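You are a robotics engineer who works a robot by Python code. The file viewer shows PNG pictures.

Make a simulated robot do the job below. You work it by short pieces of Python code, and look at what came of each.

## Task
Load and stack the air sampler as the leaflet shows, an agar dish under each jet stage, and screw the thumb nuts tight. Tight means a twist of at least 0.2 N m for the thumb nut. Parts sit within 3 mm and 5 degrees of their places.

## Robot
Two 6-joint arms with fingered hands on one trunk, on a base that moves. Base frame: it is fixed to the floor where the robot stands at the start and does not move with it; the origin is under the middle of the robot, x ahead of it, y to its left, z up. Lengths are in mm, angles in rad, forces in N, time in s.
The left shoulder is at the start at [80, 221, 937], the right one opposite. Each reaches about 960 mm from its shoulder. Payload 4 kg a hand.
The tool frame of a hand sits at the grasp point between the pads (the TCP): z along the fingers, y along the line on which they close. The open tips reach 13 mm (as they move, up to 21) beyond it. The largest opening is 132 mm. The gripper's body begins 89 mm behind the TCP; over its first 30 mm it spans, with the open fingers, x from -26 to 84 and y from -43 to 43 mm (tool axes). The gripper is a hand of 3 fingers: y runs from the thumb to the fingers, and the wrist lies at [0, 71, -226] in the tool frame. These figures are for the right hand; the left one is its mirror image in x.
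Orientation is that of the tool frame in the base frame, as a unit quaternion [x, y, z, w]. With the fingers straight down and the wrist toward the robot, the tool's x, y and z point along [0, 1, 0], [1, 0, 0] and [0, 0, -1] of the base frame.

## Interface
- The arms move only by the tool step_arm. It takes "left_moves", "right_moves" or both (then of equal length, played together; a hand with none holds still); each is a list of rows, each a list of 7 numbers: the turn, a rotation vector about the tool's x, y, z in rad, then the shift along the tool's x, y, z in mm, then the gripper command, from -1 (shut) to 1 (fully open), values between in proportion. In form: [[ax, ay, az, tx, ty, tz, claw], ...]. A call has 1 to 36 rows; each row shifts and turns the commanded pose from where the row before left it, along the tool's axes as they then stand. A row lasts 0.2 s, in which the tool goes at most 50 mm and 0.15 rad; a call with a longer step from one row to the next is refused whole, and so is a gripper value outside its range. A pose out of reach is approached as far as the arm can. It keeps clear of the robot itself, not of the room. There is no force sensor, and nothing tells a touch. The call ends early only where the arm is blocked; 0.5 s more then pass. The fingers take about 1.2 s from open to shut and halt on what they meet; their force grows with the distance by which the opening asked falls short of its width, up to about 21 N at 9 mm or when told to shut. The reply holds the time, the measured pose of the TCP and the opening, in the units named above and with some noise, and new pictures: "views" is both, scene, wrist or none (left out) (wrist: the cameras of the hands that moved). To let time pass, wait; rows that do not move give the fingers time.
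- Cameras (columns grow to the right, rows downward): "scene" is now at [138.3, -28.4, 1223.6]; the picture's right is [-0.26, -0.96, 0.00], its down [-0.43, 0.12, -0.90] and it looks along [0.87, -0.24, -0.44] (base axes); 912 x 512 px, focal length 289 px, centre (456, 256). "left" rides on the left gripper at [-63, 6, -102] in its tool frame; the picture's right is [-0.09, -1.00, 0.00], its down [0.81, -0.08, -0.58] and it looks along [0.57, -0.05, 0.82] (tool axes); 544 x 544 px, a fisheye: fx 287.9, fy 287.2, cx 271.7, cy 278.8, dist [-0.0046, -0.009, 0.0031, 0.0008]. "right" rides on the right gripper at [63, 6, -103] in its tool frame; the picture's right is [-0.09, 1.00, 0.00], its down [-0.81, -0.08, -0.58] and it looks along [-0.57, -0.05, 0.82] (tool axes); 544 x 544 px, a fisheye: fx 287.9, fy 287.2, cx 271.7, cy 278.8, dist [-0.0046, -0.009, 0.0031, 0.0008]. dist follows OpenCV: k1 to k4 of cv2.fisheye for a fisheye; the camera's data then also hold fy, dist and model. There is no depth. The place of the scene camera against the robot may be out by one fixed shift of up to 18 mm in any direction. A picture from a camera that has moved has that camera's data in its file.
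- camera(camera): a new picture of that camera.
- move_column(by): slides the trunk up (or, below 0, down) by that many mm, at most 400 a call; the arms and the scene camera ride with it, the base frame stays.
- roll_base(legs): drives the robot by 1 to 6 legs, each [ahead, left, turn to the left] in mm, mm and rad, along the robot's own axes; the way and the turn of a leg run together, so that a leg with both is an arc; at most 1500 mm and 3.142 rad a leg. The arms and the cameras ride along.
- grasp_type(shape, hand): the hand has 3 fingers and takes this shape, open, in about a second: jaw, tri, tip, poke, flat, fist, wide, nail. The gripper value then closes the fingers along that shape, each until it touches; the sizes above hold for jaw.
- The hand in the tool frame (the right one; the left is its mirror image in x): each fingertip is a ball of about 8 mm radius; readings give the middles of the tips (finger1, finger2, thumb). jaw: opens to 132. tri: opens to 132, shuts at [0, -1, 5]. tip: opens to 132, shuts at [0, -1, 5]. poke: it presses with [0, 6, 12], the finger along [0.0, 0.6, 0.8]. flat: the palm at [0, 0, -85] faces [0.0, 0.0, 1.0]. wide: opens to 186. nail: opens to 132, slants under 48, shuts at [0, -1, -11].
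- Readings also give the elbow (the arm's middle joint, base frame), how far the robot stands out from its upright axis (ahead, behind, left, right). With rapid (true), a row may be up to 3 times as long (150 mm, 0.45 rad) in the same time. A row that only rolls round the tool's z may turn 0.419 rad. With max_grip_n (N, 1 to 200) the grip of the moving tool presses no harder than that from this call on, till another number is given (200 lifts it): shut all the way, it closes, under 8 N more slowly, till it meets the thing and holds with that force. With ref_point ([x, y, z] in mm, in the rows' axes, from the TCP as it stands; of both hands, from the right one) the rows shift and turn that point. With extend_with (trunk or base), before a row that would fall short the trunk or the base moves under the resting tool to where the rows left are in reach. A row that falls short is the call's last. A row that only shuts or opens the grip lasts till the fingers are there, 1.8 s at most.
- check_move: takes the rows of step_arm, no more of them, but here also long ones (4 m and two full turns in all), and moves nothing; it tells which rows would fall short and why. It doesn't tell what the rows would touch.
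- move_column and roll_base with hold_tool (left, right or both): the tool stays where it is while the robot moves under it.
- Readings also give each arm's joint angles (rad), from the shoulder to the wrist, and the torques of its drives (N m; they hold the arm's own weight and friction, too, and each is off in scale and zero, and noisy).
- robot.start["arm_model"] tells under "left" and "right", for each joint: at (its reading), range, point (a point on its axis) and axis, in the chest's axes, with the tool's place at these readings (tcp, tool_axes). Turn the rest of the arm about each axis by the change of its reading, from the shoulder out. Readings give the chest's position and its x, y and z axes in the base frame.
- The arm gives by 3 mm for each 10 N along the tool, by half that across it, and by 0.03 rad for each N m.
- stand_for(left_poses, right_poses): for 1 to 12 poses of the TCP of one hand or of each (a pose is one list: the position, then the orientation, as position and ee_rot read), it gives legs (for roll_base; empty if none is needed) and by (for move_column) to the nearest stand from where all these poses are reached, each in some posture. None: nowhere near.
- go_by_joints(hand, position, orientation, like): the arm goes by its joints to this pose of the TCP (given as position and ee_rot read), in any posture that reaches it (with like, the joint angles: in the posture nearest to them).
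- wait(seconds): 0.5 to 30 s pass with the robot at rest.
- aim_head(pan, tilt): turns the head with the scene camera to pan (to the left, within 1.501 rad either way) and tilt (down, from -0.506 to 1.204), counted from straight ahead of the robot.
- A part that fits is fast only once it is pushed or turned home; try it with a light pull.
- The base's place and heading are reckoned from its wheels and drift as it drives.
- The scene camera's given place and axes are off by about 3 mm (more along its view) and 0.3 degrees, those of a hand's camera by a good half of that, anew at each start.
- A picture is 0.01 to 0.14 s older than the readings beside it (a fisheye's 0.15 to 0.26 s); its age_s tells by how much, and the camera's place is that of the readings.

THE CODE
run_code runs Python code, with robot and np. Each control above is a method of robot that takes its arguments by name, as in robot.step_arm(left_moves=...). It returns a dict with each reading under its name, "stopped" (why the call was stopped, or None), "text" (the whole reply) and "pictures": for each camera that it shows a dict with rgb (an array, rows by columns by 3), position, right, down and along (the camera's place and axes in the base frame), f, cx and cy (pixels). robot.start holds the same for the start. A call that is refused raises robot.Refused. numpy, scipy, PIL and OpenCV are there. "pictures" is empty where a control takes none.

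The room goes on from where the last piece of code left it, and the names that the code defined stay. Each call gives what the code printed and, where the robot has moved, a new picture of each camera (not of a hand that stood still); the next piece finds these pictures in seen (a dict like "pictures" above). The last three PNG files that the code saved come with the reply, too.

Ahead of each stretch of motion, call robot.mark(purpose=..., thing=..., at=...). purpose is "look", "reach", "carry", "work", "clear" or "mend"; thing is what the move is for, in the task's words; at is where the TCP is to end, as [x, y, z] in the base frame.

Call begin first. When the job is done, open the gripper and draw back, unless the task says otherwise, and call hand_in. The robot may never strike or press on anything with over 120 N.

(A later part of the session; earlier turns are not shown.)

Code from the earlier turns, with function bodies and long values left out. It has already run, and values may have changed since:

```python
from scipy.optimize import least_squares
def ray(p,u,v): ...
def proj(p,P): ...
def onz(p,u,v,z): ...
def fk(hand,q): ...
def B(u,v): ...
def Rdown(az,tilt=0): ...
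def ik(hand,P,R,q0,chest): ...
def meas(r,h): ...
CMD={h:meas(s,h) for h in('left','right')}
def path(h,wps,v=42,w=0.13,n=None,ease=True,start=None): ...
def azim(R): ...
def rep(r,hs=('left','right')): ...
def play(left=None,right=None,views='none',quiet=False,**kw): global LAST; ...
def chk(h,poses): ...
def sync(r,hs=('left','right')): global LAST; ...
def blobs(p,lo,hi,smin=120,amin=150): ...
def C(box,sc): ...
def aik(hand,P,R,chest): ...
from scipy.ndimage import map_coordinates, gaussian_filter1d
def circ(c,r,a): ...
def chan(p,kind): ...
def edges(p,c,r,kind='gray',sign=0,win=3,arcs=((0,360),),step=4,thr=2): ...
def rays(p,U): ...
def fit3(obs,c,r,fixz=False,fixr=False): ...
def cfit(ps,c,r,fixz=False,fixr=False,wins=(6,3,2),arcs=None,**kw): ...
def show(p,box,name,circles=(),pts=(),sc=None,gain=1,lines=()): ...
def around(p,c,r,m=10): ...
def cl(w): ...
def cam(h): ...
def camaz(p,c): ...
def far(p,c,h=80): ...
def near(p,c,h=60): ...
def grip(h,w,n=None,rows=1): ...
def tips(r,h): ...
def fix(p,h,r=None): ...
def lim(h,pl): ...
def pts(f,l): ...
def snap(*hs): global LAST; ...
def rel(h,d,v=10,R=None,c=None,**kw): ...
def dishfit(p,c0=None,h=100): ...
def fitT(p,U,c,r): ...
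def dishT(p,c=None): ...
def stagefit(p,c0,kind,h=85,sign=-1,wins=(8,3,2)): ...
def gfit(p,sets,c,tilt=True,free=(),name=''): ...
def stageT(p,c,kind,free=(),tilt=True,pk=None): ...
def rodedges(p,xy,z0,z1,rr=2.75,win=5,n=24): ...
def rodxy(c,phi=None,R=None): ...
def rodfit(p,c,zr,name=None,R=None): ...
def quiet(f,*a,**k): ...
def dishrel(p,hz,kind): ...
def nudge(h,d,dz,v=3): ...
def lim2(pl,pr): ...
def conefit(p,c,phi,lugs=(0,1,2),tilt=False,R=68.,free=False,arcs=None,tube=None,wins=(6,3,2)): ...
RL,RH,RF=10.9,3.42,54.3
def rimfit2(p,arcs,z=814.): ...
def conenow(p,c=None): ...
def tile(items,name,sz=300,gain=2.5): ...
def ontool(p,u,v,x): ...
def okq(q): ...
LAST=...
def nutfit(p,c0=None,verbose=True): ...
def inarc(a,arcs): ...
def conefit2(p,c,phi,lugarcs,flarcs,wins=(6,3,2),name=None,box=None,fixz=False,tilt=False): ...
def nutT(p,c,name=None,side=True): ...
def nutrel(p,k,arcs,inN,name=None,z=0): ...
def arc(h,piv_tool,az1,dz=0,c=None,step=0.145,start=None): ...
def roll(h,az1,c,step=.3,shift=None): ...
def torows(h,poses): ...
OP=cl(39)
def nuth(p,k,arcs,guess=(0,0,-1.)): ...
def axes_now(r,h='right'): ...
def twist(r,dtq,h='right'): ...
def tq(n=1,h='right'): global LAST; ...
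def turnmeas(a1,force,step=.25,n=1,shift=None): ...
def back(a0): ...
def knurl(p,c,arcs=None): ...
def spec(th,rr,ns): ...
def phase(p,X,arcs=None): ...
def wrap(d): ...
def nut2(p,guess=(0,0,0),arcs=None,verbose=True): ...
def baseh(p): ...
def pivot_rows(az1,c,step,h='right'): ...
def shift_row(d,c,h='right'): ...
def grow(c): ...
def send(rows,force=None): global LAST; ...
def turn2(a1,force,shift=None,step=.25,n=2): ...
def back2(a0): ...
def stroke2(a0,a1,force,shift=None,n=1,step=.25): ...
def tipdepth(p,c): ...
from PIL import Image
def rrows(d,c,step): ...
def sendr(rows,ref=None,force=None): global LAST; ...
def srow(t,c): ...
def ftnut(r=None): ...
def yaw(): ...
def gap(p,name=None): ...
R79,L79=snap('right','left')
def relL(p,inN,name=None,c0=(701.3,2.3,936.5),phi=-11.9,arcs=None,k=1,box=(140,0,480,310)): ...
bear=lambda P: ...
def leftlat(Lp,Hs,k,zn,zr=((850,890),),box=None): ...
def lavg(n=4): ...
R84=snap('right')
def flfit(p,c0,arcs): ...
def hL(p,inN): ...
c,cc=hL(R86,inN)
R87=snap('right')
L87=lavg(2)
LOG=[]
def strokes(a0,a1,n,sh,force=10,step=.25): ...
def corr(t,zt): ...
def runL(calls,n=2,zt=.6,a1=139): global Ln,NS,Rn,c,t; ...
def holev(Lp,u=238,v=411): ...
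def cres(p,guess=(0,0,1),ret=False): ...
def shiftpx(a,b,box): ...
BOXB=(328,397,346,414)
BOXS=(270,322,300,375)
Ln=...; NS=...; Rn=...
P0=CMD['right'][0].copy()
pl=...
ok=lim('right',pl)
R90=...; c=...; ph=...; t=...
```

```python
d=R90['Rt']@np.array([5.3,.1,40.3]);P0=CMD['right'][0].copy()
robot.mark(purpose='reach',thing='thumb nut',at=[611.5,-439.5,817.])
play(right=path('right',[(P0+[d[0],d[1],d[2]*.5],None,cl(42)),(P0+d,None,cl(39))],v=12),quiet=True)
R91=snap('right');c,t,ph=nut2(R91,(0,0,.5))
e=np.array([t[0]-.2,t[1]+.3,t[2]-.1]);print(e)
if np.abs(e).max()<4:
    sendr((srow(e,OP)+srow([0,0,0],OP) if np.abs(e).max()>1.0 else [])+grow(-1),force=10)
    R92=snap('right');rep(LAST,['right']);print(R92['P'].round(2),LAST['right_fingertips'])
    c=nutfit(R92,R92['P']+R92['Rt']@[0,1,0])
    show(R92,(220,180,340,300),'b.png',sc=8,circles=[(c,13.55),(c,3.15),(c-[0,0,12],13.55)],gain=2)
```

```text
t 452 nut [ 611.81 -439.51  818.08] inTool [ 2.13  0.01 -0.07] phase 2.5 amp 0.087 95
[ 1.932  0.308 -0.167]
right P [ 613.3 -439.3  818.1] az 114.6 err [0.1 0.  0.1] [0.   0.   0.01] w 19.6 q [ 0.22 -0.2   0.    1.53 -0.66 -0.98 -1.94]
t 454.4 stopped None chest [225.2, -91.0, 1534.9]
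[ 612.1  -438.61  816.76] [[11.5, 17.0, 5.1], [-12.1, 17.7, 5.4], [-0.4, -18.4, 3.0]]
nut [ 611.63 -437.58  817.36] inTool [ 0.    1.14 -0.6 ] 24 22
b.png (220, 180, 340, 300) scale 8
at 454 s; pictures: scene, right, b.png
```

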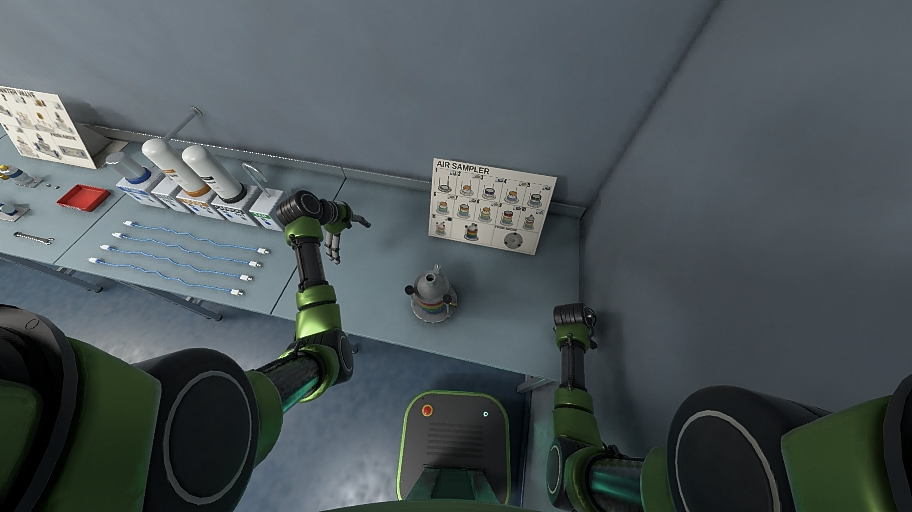

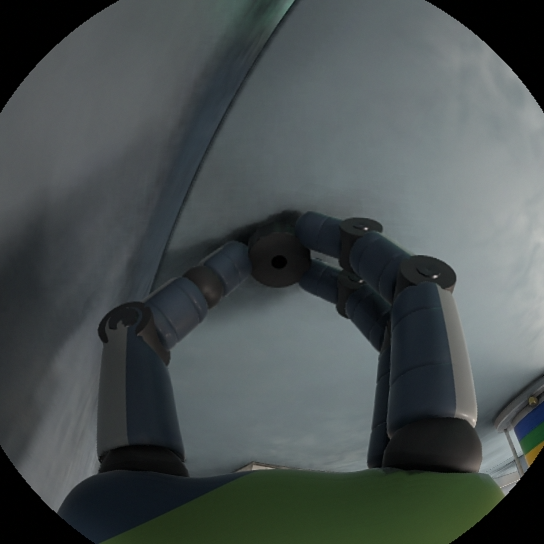

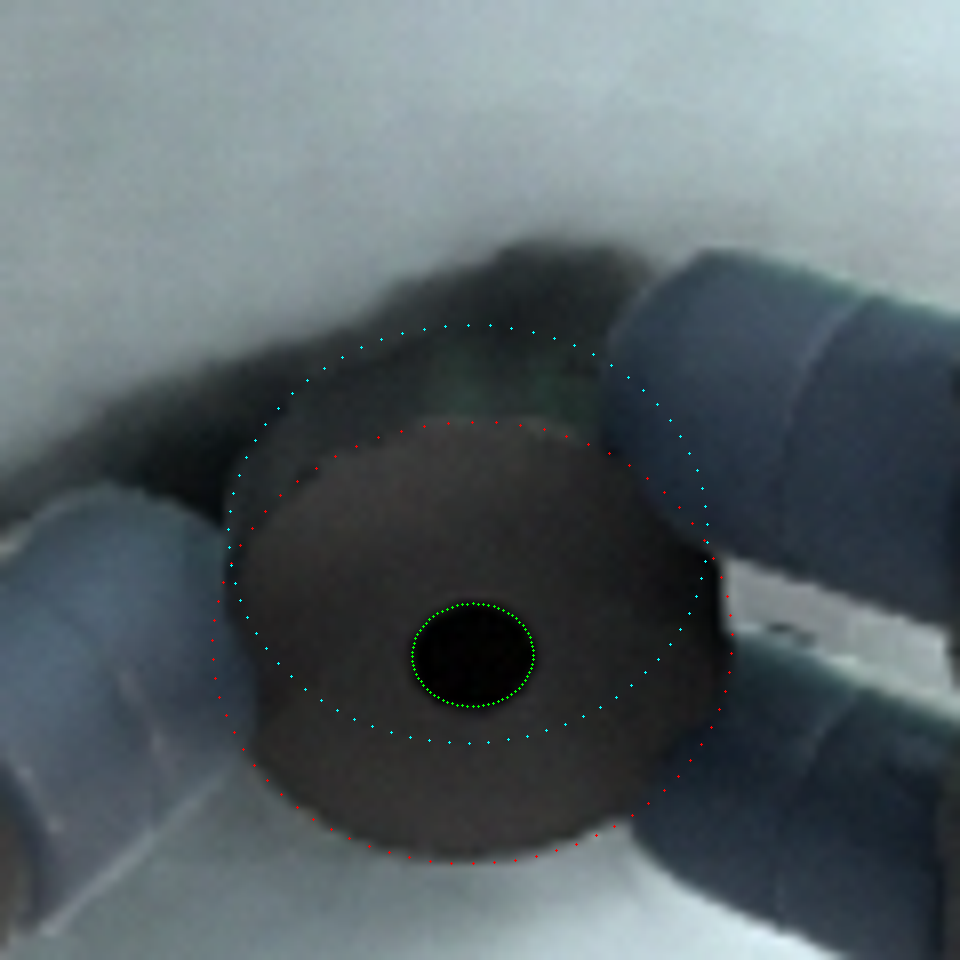

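```python
inN=np.array([-.3,1.1,0.])
p=R84;c0=np.array([701.27,5.73,936.5])
cb,rb=cfit([p],c0,46,kind='gray',sign=0,fixz=True,wins=(6,3),arcs=[((0,230),)]);
ct,rt=cfit([p],c0+[0,0,58],15.7,kind='gray',sign=0,fixr=True,wins=(6,3));
# side profile from the left camera
p=L79;O=np.array(p['position']);cs=np.array([701.7,2.9]);n=(cs-O[:2])/np.linalg.norm(cs-O[:2])
def side(u,v):
    d=ray(p,u,v);tt=((cs-O[:2])@n)/(d[:2]@n);P=O+d*tt;return round(float((P[:2]-cs)@[-n[1],n[0]]),1),round(float(P[2]),1)
print([side(215+a/6,295+b/6) for a,b in((183,710),(595,700),(315,870),(472,865),(312,990),(478,985))])
def tool_pt(p,u,v,x):
    o=p['Rt'].T@(np.array(p['position'])-p['P']);d=p['Rt'].T@ray(p,u,v);return (o+d*(x-o[0])/d[0]).round(1)
p=R87
print('f1 tip',tool_pt(p,338,229,12),'dip',tool_pt(p,385,227,20),'pip',tool_pt(p,448,273,22))
print('th tip',tool_pt(p,212,262,0),'ip',tool_pt(p,180,288,0),'mp',tool_pt(p,110,326,11))
show(R87,(60,180,500,480),'a.png',sc=2,gain=1.6)
```

```text
circle [701.32   5.71 936.5 ] r 43.46 res 0.10 [56]
circle [701.28   5.86 995.48] r 15.70 res 0.06 [83]
[(-44.2, 930.2), (44.5, 929.9), (-15.4, 968.8), (16.3, 968.4), (-15.7, 996.0), (16.5, 995.7)]
f1 tip [12.  26.3  1.6] dip [ 20.   39.9 -15.1] pip [ 22.   47.  -47.8]
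th tip [  0.  -28.2   3.7] ip [  0.  -38.5 -14.1] mp [ 11.  -50.9 -47. ]
a.png (60, 180, 500, 480) scale 2
at 454 s; pictures: a.png
```

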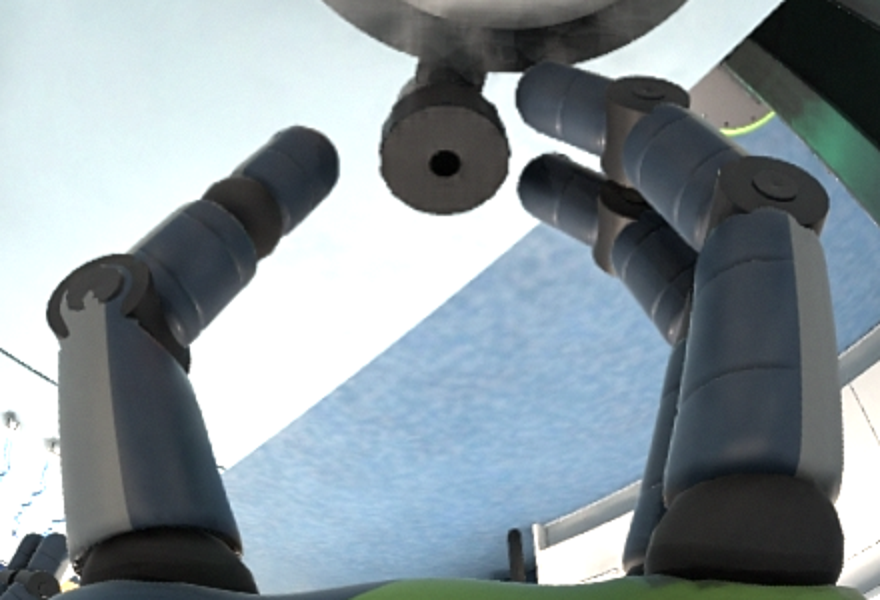

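```python
PROF=np.array([[57,0],[43.5,0],[15.7,32.5],[15.7,59.5],[0,59.5]])
def dcone(r,z):
    q=np.array([r,z]);o=[]
    for a,b in zip(PROF[:-1],PROF[1:]):
        s=np.clip((q-a)@(b-a)/((b-a)@(b-a)),0,1);o.append(np.linalg.norm(q-a-s*(b-a)))
    return min(o)
CH={'f1':[(12,27.5,5,8),(12,40,-15,9.5),(12,47,-48,11)],'f2':[(-12,27.5,5,8),(-12,40,-15,9.5),(-12,47,-48,11)],'th':[(0,-28,3.5,8),(0,-38.5,-14,9.5),(0,-51,-47,11.5)]}
def clear(az,tubedir,h):
    R=Rdown(az);cc=68*np.array([np.cos(np.radians(tubedir)),np.sin(np.radians(tubedir))]);best=(99,)
    for k,ch in CH.items():
        ch=np.array(ch,float)
        for i in range(2):
            for s in np.linspace(0,1,8):
                q=ch[i]*(1-s)+ch[i+1]*s;w=R@q[:3];d=dcone(np.linalg.norm(w[:2]-cc),h+w[2])-q[3]
                if d<best[0]: best=(round(d,1),k,i,round(s,1))
    return best
for a in (126,122,118,114,110,106,102): print(a,clear(a,168.2,17.5),clear(a,168.2,20))
print('R202 low',clear(202,46.5,14),'L139',clear(139,288.4,17.5),'R196',clear(196,48,18))
P0=CMD['right'][0].copy();Bp=np.array([768.5,-9.,953.5])
for a1 in (50,40,30,22):
    rows=torows('right',[(P0+[0,0,100],Rdown(114),-1),(Bp+[0,0,30],Rdown(114),-1),(Bp+[0,0,2],Rdown(114),-1)]+[(Bp+[0,0,2],Rdown(a),-1) for a in np.linspace(100,a1,7)])
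    print(a1,robot.check_move(right_moves=rows)['text'][:300])
```

```text
126 (np.float64(-2.0), 'f1', 0, np.float64(0.0)) (np.float64(-0.4), 'f1', 0, np.float64(0.0))
122 (np.float64(-1.1), 'f1', 0, np.float64(0.0)) (np.float64(0.6), 'f1', 0, np.float64(0.0))
118 (np.float64(-0.0), 'f1', 0, np.float64(0.0)) (np.float64(1.6), 'f1', 0, np.float64(0.0))
114 (np.float64(1.2), 'f1', 0, np.float64(0.0)) (np.float64(2.8), 'f1', 0, np.float64(0.0))
110 (np.float64(2.4), 'f1', 0, np.float64(0.0)) (np.float64(4.1), 'f1', 0, np.float64(0.0))
106 (np.float64(3.8), 'f1', 0, np.float64(0.0)) (np.float64(5.4), 'f1', 0, np.float64(0.0))
102 (np.float64(4.5), 'f1', 0, np.float64(0.0)) (np.float64(6.9), 'f1', 0, np.float64(0.0))
R202 low (np.float64(-0.7), 'th', 0, np.float64(0.0)) L139 (np.float64(3.1), 'th', 0, np.float64(0.0)) R196 (np.float64(3.8), 'th', 0, np.float64(0.0))
50 every row is in reach
right fingertips at the last pose, as now bent (base frame): [[766.0, 12.0, 951.0], [784.0, -3.0, 951.0], [753.0, -23.0, 953.0]]
40 every row is in reach
right fingertips at the last pose, as now bent (base frame): [[769.0, 11.0, 951.0], [785.0, -7.0, 951.0], [750.0, -20.0, 953.0]]
30 every row is in reach
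right fingertips at the last pose, as now bent (base frame): [[773.0, 10.0, 951.0], [785.0, -10.0, 951.0], [749.0, -18.0, 953.0]]
22 every row is in reach
right fingertips at the last pose, as now bent (base frame): [[775.0, 9.0, 951.0], [784.0, -13.0, 951.0], [748.0, -16.0, 953.0]]
at 454 s; pictures: scene
```

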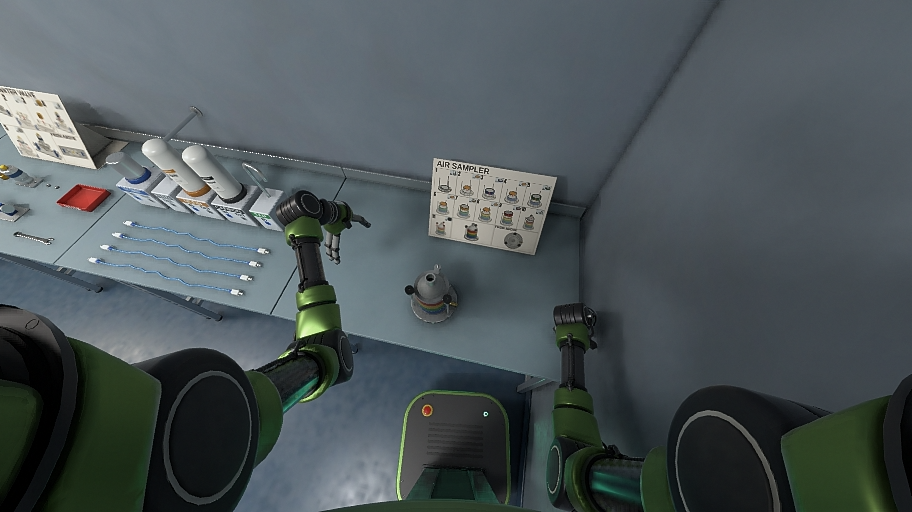

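```python
pS=robot.camera(camera='scene')['pictures']['scene'];print([onz(pS,u,v,800.5).round(0) for u,v in((429,236),(535,253))])
P0=CMD['right'][0].copy();Rt_=Rdown(110);H=np.array([768.5,-9.,975.])-Rt_@inN+np.array([2.,0,.5])
pl=path('right',[(P0+[0,0,25],None,None),([650,-350,920],Rdown(113),None),([748,-130,998],Rdown(111),None),(H+[0,-8,20],Rt_,None)],v=40)
pl+=path('right',[(H,None,None)],v=10,start=pl[-1][:2])
print(len(pl));ok=lim('right',pl)
if ok:
    robot.mark(purpose='carry',thing='thumb nut',at=[768.5,-9.,955.])
    play(right=pl)
    R93=snap('right');L93=lavg();rep(LAST,['right']);print(R93['P'].round(2),LAST['right_fingertips'])
    show(R93,(0,0,544,400),'a.png',sc=2,gain=1.2,circles=[(np.array([702,5,936.]),RF)]+[(np.array([*q,936.]),RL) for q in rodxy([702,5],np.radians(-11.8))])
    show(L93,(290,370,370,460),'b.png',sc=10,gain=1.2)
```

```text
[array([968.,  47., 800.]), array([ 907., -369.,  800.])]
19
qmin [-0.69 -0.23  0.    0.99 -0.72 -1.85 -1.99] qmax [ 0.22  0.57  0.    1.81 -0.63 -1.03 -1.3 ]
every row is in reach
right P [766.  -10.2 974.3] az 110.9 err [-4.594 -0.064 -1.2  ] [0.002 0.    0.015] w 19.5 q [-0.71  0.55  0.    1.04 -0.67 -1.8  -1.32]
t 459.2 stopped None chest [226.0, -89.1, 1534.7]
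right P [766.  -10.3 974.2] az 110.9 err [-4.594 -0.164 -1.3  ] [0.002 0.    0.015] w 19.5 q [-0.71  0.55  0.    1.04 -0.67 -1.8  -1.32]
t 459.7 stopped None chest [226.0, -89.1, 1534.7]
[763.97  -9.92 976.15] [[11.5, 17.0, 5.1], [-12.1, 17.7, 5.4], [-0.4, -18.4, 3.0]]
a.png (0, 0, 544, 400) scale 2
b.png (290, 370, 370, 460) scale 10
at 460 s; pictures: scene, right, a.png, b.png
```

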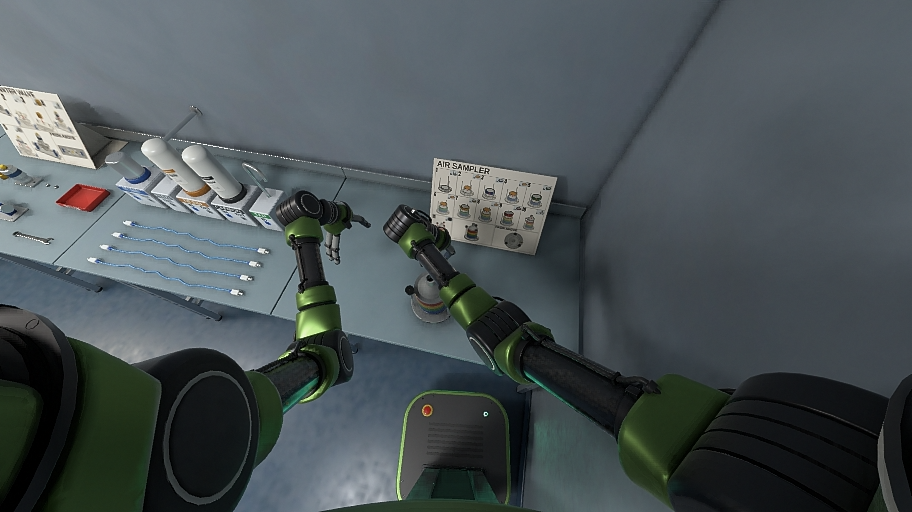

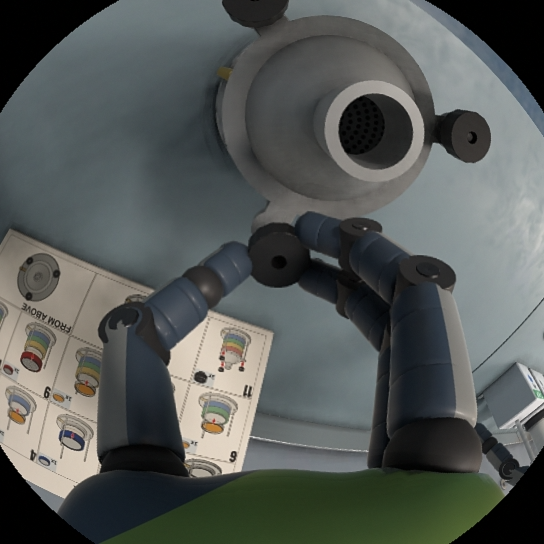

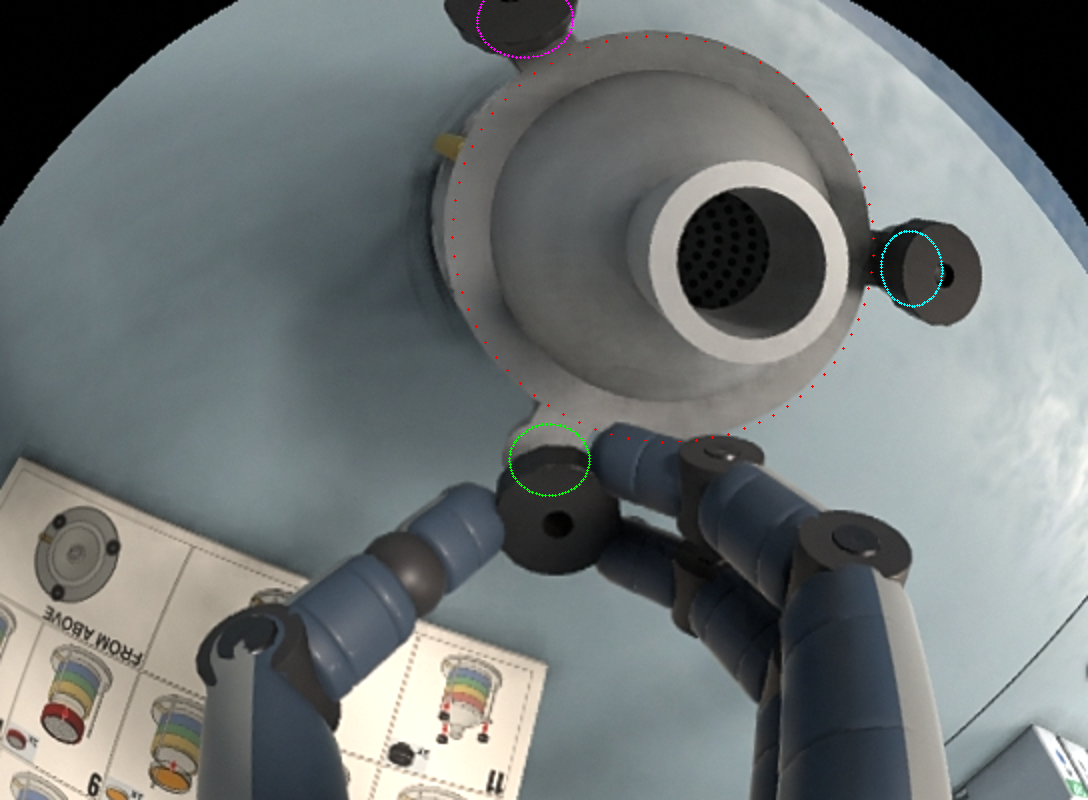

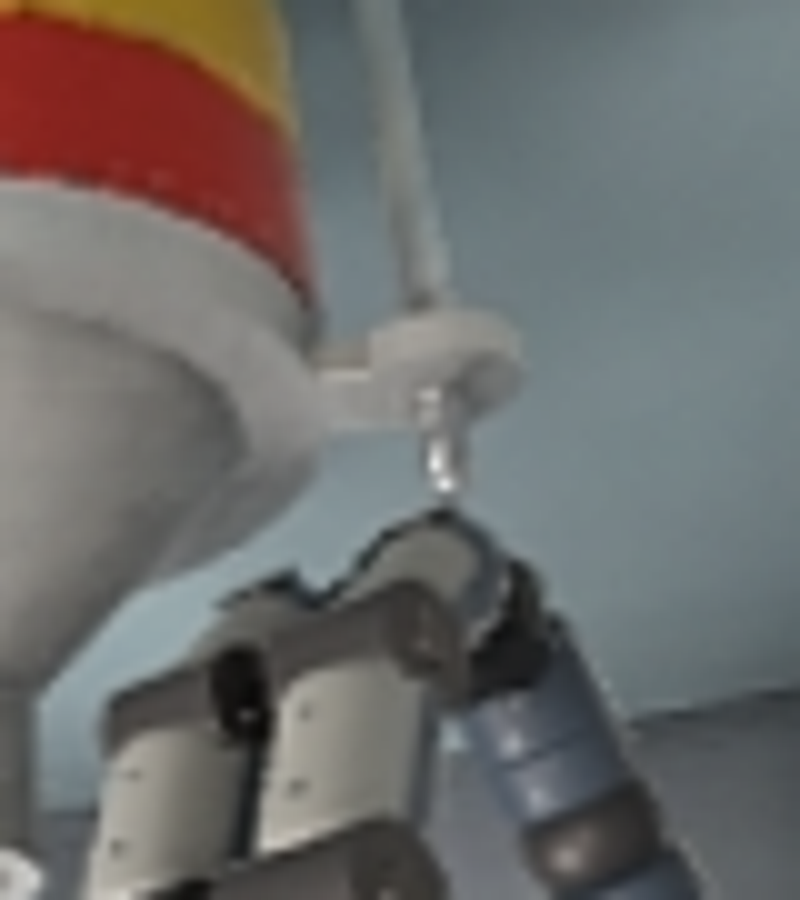

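```python
ARC_B=({0:[(225,310)]},[(40,92),(125,215),(245,262),(310,335)])
def relB(p,inN,c0,name=None):
    cc=flfit(p,c0,ARC_B[1]);cb=quiet(cfit,[p],cc,43.5,kind='gray',sign=0,fixr=True,wins=(3,2),arcs=[((150,380),)])[0]
    ct=quiet(cfit,[p],cc+[0,0,59],15.7,kind='gray',sign=0,fixr=True,wins=(6,3,2))[0]
    cL,_,phL=nut2(p,p['Rt'].T@(np.array([*rodxy(cc,np.radians(-11.8))[1],cc[2]+16])-p['P']),arcs=((10,200),),verbose=False)
    v=cL[:2]-cc[:2];aL=np.degrees(np.arctan2(v[1],v[0]))
    B=np.array([*rodxy(cc,np.radians(-11.7))[0],cc[2]])
    U=edges(p,B,RL,arcs=((235,300),),win=3,step=4,sign=0);rr=[np.linalg.norm(onz(p,a,b,cc[2])[:2]-B[:2])-RL for a,b in U]
    c=nutfit(p,p['P']+p['Rt']@inN,False);O=np.array(p['position']);d=c-O;cz=O+d*((p['P'][2]-inN[2]-O[2])/d[2])
    print('flange',cc.round(2),'base',cb.round(2),'tube',ct.round(2),'nutL r %.1f az %.2f h %.1f'%(np.linalg.norm(v),aL,cL[2]-cc[2]))
    print('lug edge res',np.round(rr,1));print('nut-lug',(c-B).round(2),'at grip height',(cz-B).round(2),'inTool',(p['Rt'].T@(c-p['P'])).round(2))
    if name: show(p,(220,180,340,300),name,sc=8,circles=[(c,13.55),(c,3.15),(c-[0,0,12],13.55),(B,RL),(B,3.)],gain=1.5)
    return c,cc,B
def leftB(Lp,B,zn):
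    O=np.array(Lp['position']);bear=lambda P:np.arctan2(P[1]-O[1],P[0]-O[0]);D=np.linalg.norm(B[:2]-O[:2])
    o=[round((rodedges(Lp,B[:2],z0,z1,win=3,n=12)[0]-bear(B))*D,2) for z0,z1 in((860,890),(890,920))]
    g=Lp['rgb'].astype(float).mean(2);out=[]
    for z in np.arange(zn-14,zn+1,2.):
        s=np.arange(6,22,.1);b=bear(B)+s/D;U=proj(Lp,np.c_[O[0]+D*np.cos(b),O[1]+D*np.sin(b),np.full(len(s),B[2]+z)])
        v=map_coordinates(g,U[:,::-1].T,order=3);out.append(round(s[np.gradient(v).argmax()],1))
    print('left: rod lat',o,'nut edge by height',out,'along az %.0f'%((np.degrees(bear(B))+90)%360))
c,cc,B=relB(R93,inN,np.array([700,3.5,936.]),'a.png');leftB(L93,B,c[2]-B[2])
show(L93,(310,390,360,450),'b.png',sc=15,gain=1.5,circles=[(c,13.55),(c-[0,0,12],13.55),(B,RL),(B+[0,0,13],2)])
```

```text
flange [701.48   2.95 937.  ] base [701.5    2.98 936.7 ] tube [701.71   2.58 996.04] nutL r 67.9 az 108.16 h 16.3
lug edge res [0.1 0.1 0.1 0.1 0.  0.9 0.5 0.4 0.2 0.3 0.4 0.3 0.3 0.3 0.3 0.2 0.2]
nut-lug [-3.64  2.09 38.57] at grip height [-3.98  1.98 39.15] inTool [-0.84  0.94  0.58]
a.png (220, 180, 340, 300) scale 8
left: rod lat [np.float64(-0.6), np.float64(-0.35)] nut edge by height [np.float64(7.2), np.float64(8.2), np.float64(8.2), np.float64(8.1), np.float64(10.3), np.float64(10.9), np.float64(11.4), np.float64(12.1)] along az 349
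b.png (310, 390, 360, 450) scale 15
at 460 s; pictures: a.png, b.png
```

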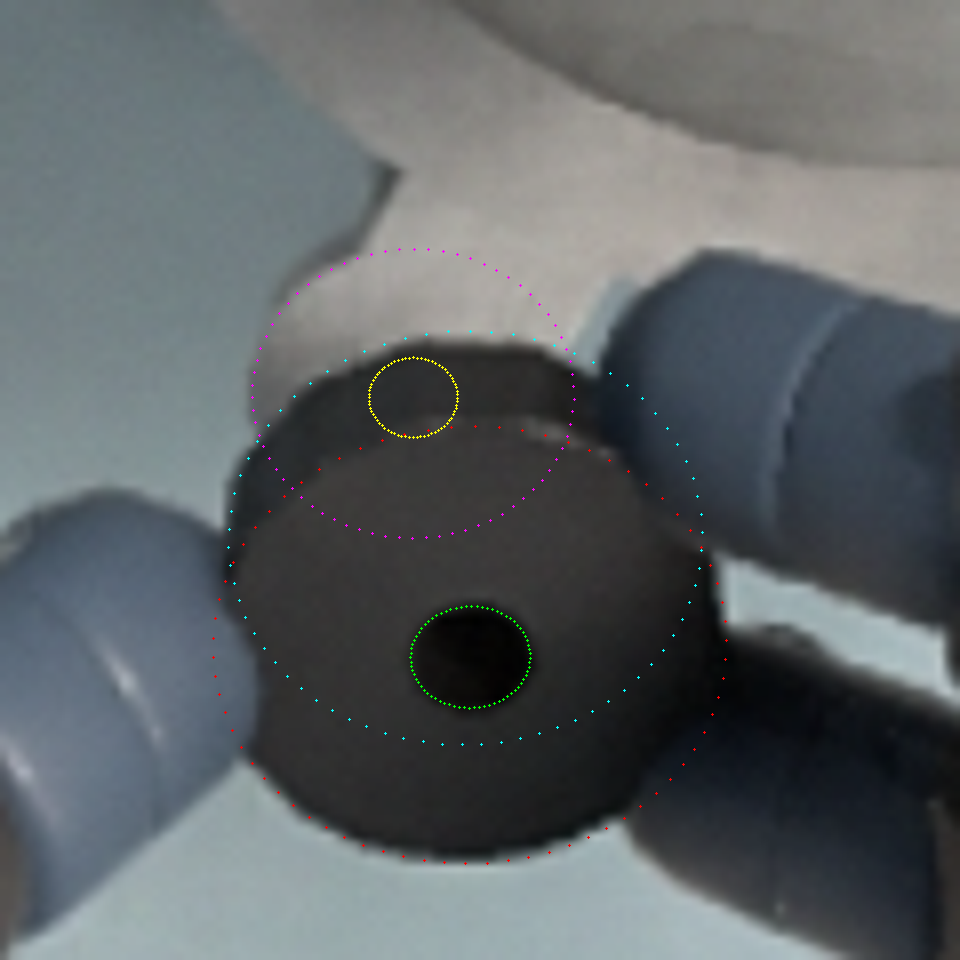

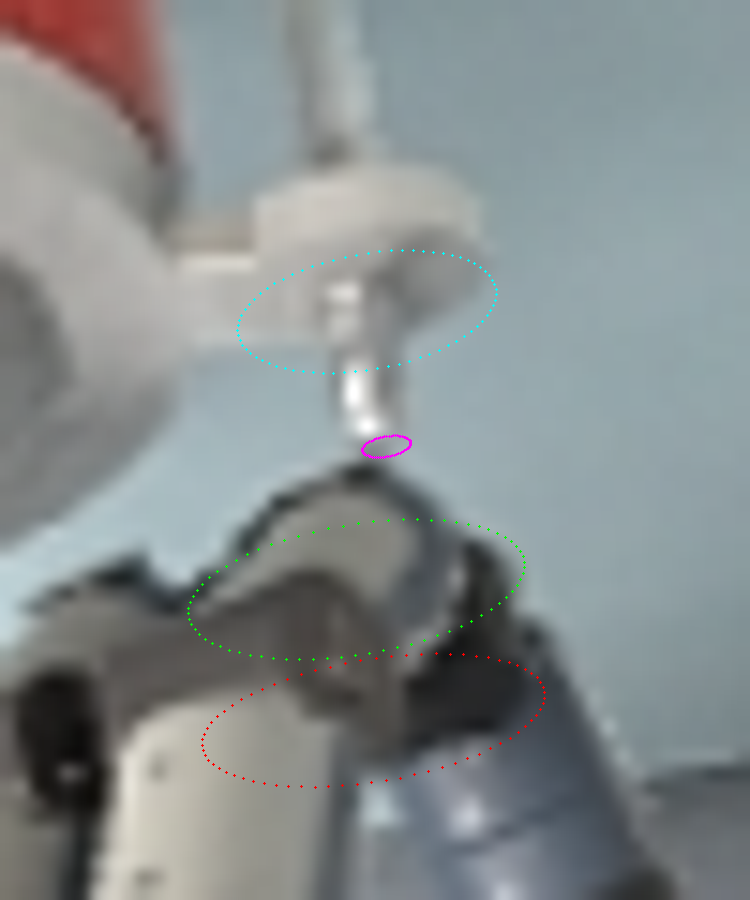

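```python
CMD['right']=(meas(LAST,'right')[0],CMD['right'][1])
inN=np.array([-.6,1.,.3])
nudge('right',(4.0,-2.2),-7.3,v=4)
R94=snap('right');L94=lavg()
c,cc,B=relB(R94,inN,cc,'a.png');leftB(L94,B,c[2]-B[2]);print(LAST['right_joint torques'])
show(L94,(310,390,360,450),'b.png',sc=12,gain=1.5,circles=[(c,13.55),(c-[0,0,12],13.55),(B,RL),(B+[0,0,13],2)])
```

```text
right P [770.2 -11.1 967.8] az 110.9 err [0.2 1.4 0.9] [0.002 0.    0.015] w 19.0 q [-0.7   0.56  0.    1.   -0.67 -1.77 -1.31]
t 460.9 stopped None chest [226.0, -89.2, 1534.7]
flange [700.68   2.56 935.43] base [700.68   2.58 935.03] tube [700.9    2.24 994.35] nutL r 67.8 az 108.34 h 16.4
lug edge res [-0.  -0.  -0.  -0.1 -0.1 -0.2  0.8  0.7  0.6 -1.2 -0.3 -0.1  0.1  0.6  1.5  1.2]
nut-lug [-0.35 -0.67 31.96] at grip height [ 0.37 -0.45 30.73] inTool [ 0.28 -0.3  -0.92]
a.png (220, 180, 340, 300) scale 8
left: rod lat [np.float64(0.15), np.float64(0.35)] nut edge by height [np.float64(12.0), np.float64(13.4), np.float64(13.6), np.float64(13.5), np.float64(15.7), np.float64(16.4), np.float64(16.9), np.float64(17.3)] along az 349
[-1.44, 19.21, 0.8, 6.01, -0.41, -0.18, -0.13]
b.png (310, 390, 360, 450) scale 12
at 461 s; pictures: scene, right, a.png, b.png
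```

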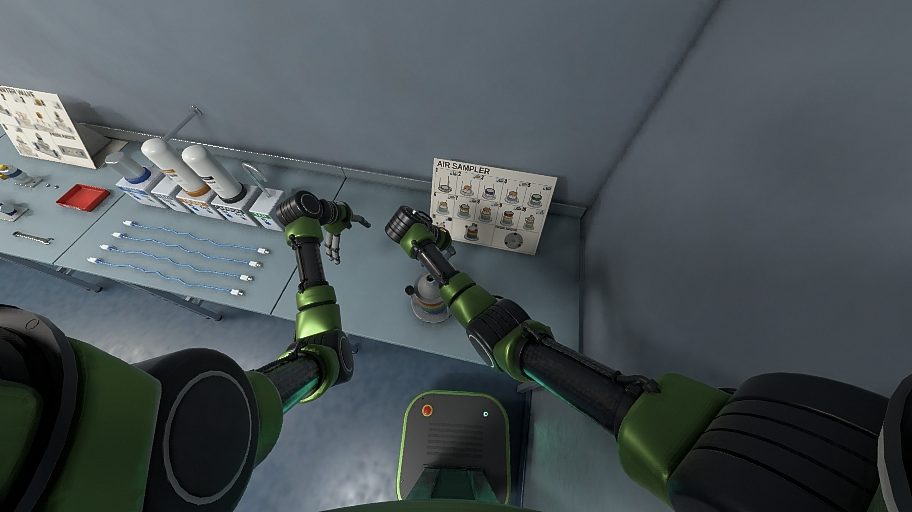

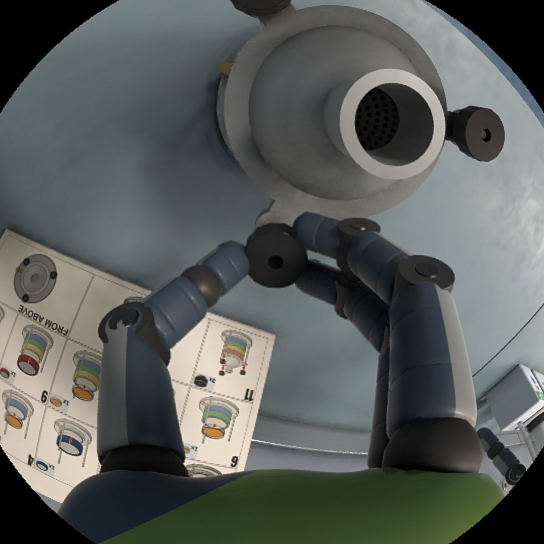

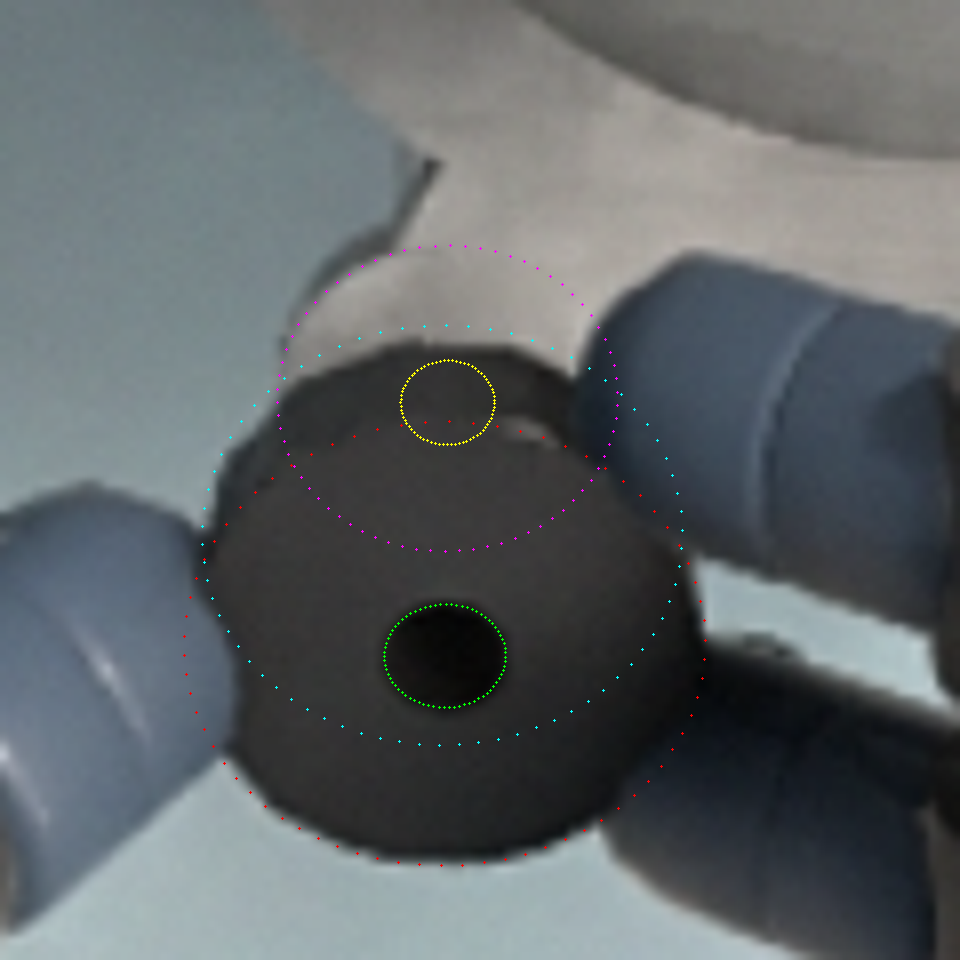

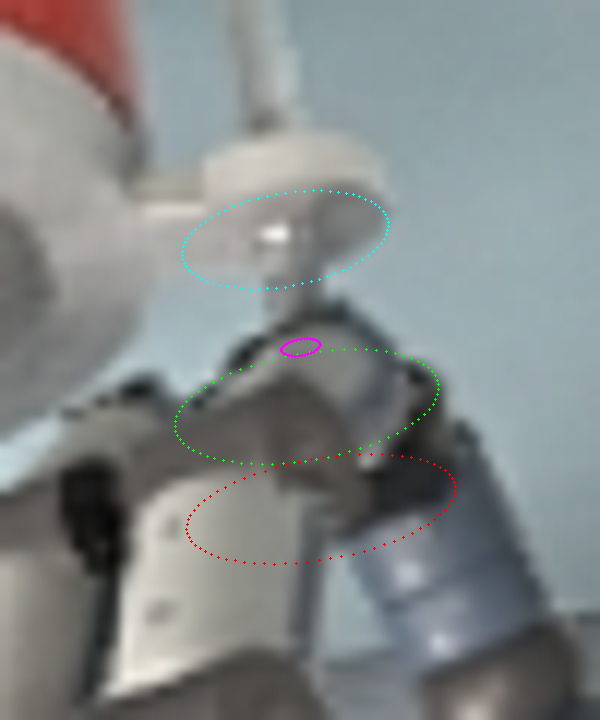

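```python
nudge('right',(0.,.3),-6.2,v=2.5)
R95=snap('right');L95=lavg(2)
c,cc,B=relB(R95,inN,cc,'a.png');leftB(L95,B,c[2]-B[2]);print(LAST['right_joint torques'],'P-lug %.1f'%(R95['P'][2]-cc[2]))
```

```text
right P [770.7 -12.6 962.5] az 110.3 err [ 0.7 -0.4  1.8] [-0.001  0.004  0.005] w 21.2 q [-0.7   0.56  0.    0.97 -0.66 -1.76 -1.29]
t 462.9 stopped None chest [226.0, -89.1, 1534.6]
flange [701.87   3.08 935.45] base [701.89   3.12 935.12] tube [702.08   2.86 994.32] nutL r 67.7 az 108.31 h 16.6
lug edge res [ 1.4 -0.  -0.   1.  -1.4 -0.7  0.   0.2  0.3  0.6 -0.3]
nut-lug [ 0.81 -0.48 25.52] at grip height [ 1.08 -0.4  25.07] inTool [-0.72  0.31 -0.15]
a.png (220, 180, 340, 300) scale 8
left: rod lat [np.float64(-0.8), np.float64(-0.6)] nut edge by height [np.float64(10.6), np.float64(12.4), np.float64(12.9), np.float64(6.9), np.float64(9.8), np.float64(12.6), np.float64(12.4), np.float64(15.8)] along az 349
[-1.85, 18.99, 0.25, 6.27, -0.38, -0.18, -0.1] P-lug 25.4
at 463 s; pictures: scene, right, a.png
```

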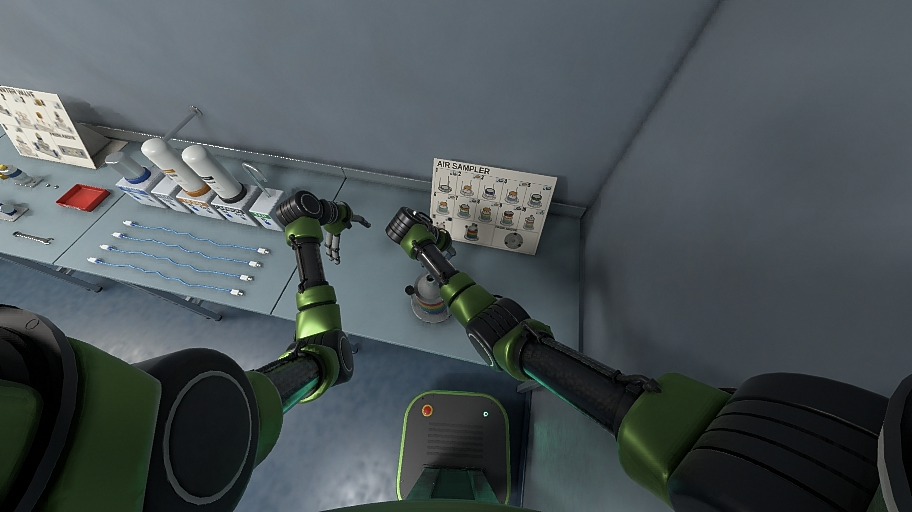

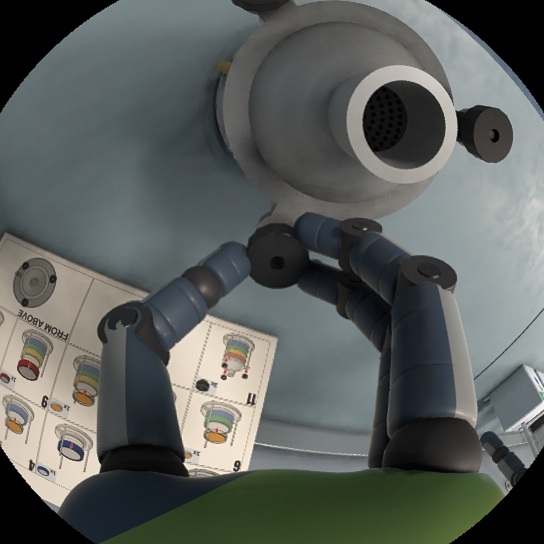

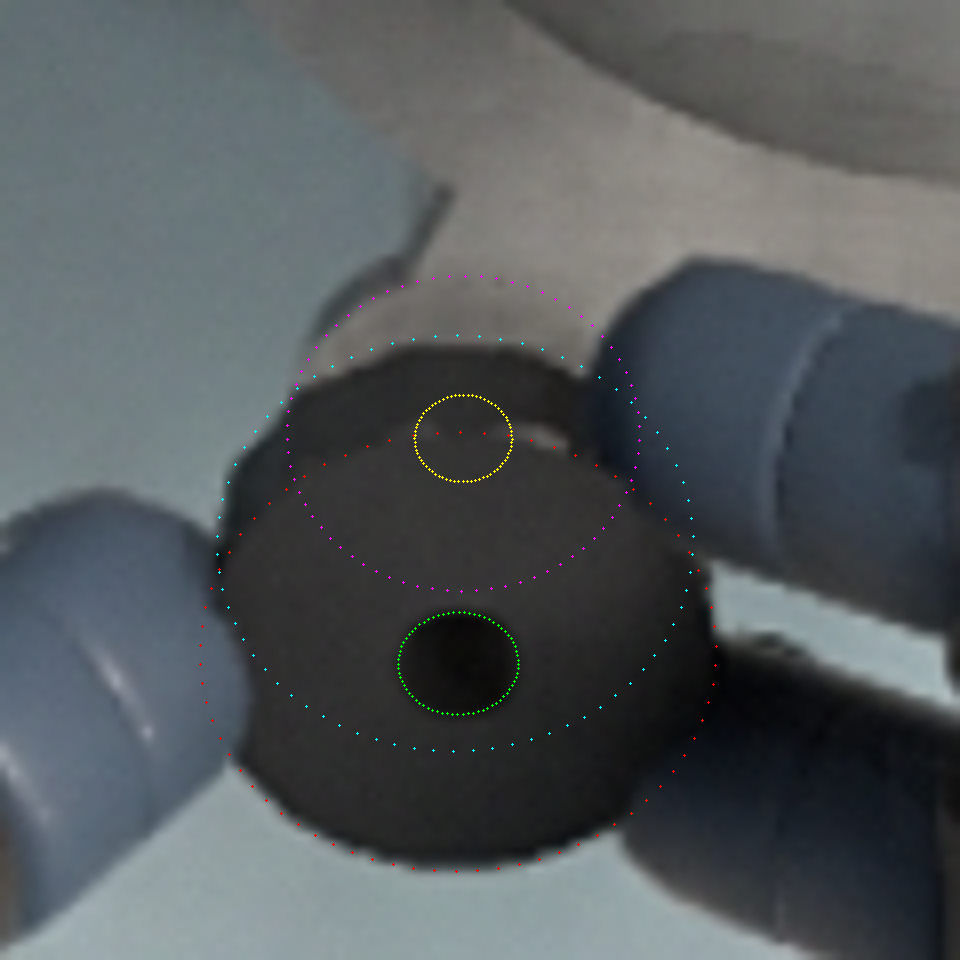

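```python
nudge('right',(-.5,.3),-6.2,v=2.5)
R96=snap('right')
c,cc,B=relB(R96,inN,cc);print(LAST['right_joint torques'],'P-lug %.1f'%(R96['P'][2]-cc[2]))
t=R96['Rt'].T@(c-R96['P'])
if c[2]-cc[2]<21 and np.hypot(*(c-B)[:2])<1.6:
    robot.mark(purpose='work',thing='thumb nut',at=[769.,-11.,955.])
    sendr(srow([0,0,.5],-1)+rrows(28-yaw(),-1,.22),ref=(t[0]*.5,t[1]+.3))
    Ra=fix(cam('right'),'right');Sa=robot.camera(camera='scene')['pictures']['scene'];print(LAST['right_joint torques']);rep(LAST,['right'])
    sendr(grow(OP)+rrows(110-yaw(),OP,.33),ref=(t[0]*.5,t[1]+.3))
    R97=snap('right');L97=lavg(2);rep(LAST,['right']);print(LAST['right_joint torques'])
    c,t,ph=nut2(R97,(0,0,0));cc=flfit(R97,cc,ARC_B[1]);print(cc.round(2),(c-cc).round(2),shiftpx(L87,L97,BOXS))
    show(R97,(220,180,340,300),'b.png',sc=6,circles=[(c,13.55),(c,3.15)],gain=1.5)
    show(Ra,(0,0,544,544),'a.png',sc=1,gain=1.2);Image.fromarray(Sa['rgb']).save('s.png')
```

```text
right P [770.7 -12.1 955.5] az 110.3 err [ 1.2 -0.2  1. ] [-0.003  0.004  0.005] w 21.5 q [-0.7   0.57  0.    0.95 -0.66 -1.74 -1.27]
t 464.6 stopped None chest [227.5, -90.1, 1536.2]
flange [702.12   3.46 936.08] base [702.17   3.41 935.82] tube [702.37   3.02 994.94] nutL r 67.8 az 108.41 h 16.5
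lug edge res [-0.2 -0.   0.4  0.7  0.9  1.   1.2  0.1 -0.7 -0.5 -0.3  0.5]
nut-lug [ 1.44 -0.64 18.46] at grip height [ 1.19 -0.71 18.88] inTool [-1.35 -0.27  0.71]
[-3.19, 20.25, 0.4, 6.24, 0.26, 0.01, -0.13] P-lug 19.2
[-1.74, 23.5, 0.5, 6.01, 0.48, 0.67, -0.23]
right P [769.  -11.  955.6] az 28.5 err [0. 0. 0.] [-0.003  0.002  0.009] w 20.4 q [-0.57  0.89  0.    0.34  0.04 -1.93  0.07]
t 467.5 stopped None chest [226.3, -90.6, 1537.2]
right P [770.3 -12.3 954.6] az 110.4 err [ 0.1 -0.2 -0.2] [-0.006 -0.001  0.007] w 38.4 q [-0.7   0.57  0.    0.94 -0.67 -1.74 -1.27]
t 470.8 stopped None chest [227.6, -89.2, 1536.3]
[-1.46, 19.14, 0.49, 5.89, -0.36, -0.18, -0.08]
t 471 nut [768.43 -12.27 955.45] inTool [ 0.05 -0.34 -1.32] phase 23.4 amp 0.085 95
[701.49   2.36 935.77] [ 66.94 -14.63  19.69] [-0.12  0.06]
b.png (220, 180, 340, 300) scale 6
a.png (0, 0, 544, 544) scale 1
at 471 s; pictures: scene, right, b.png, a.png, s.png
```

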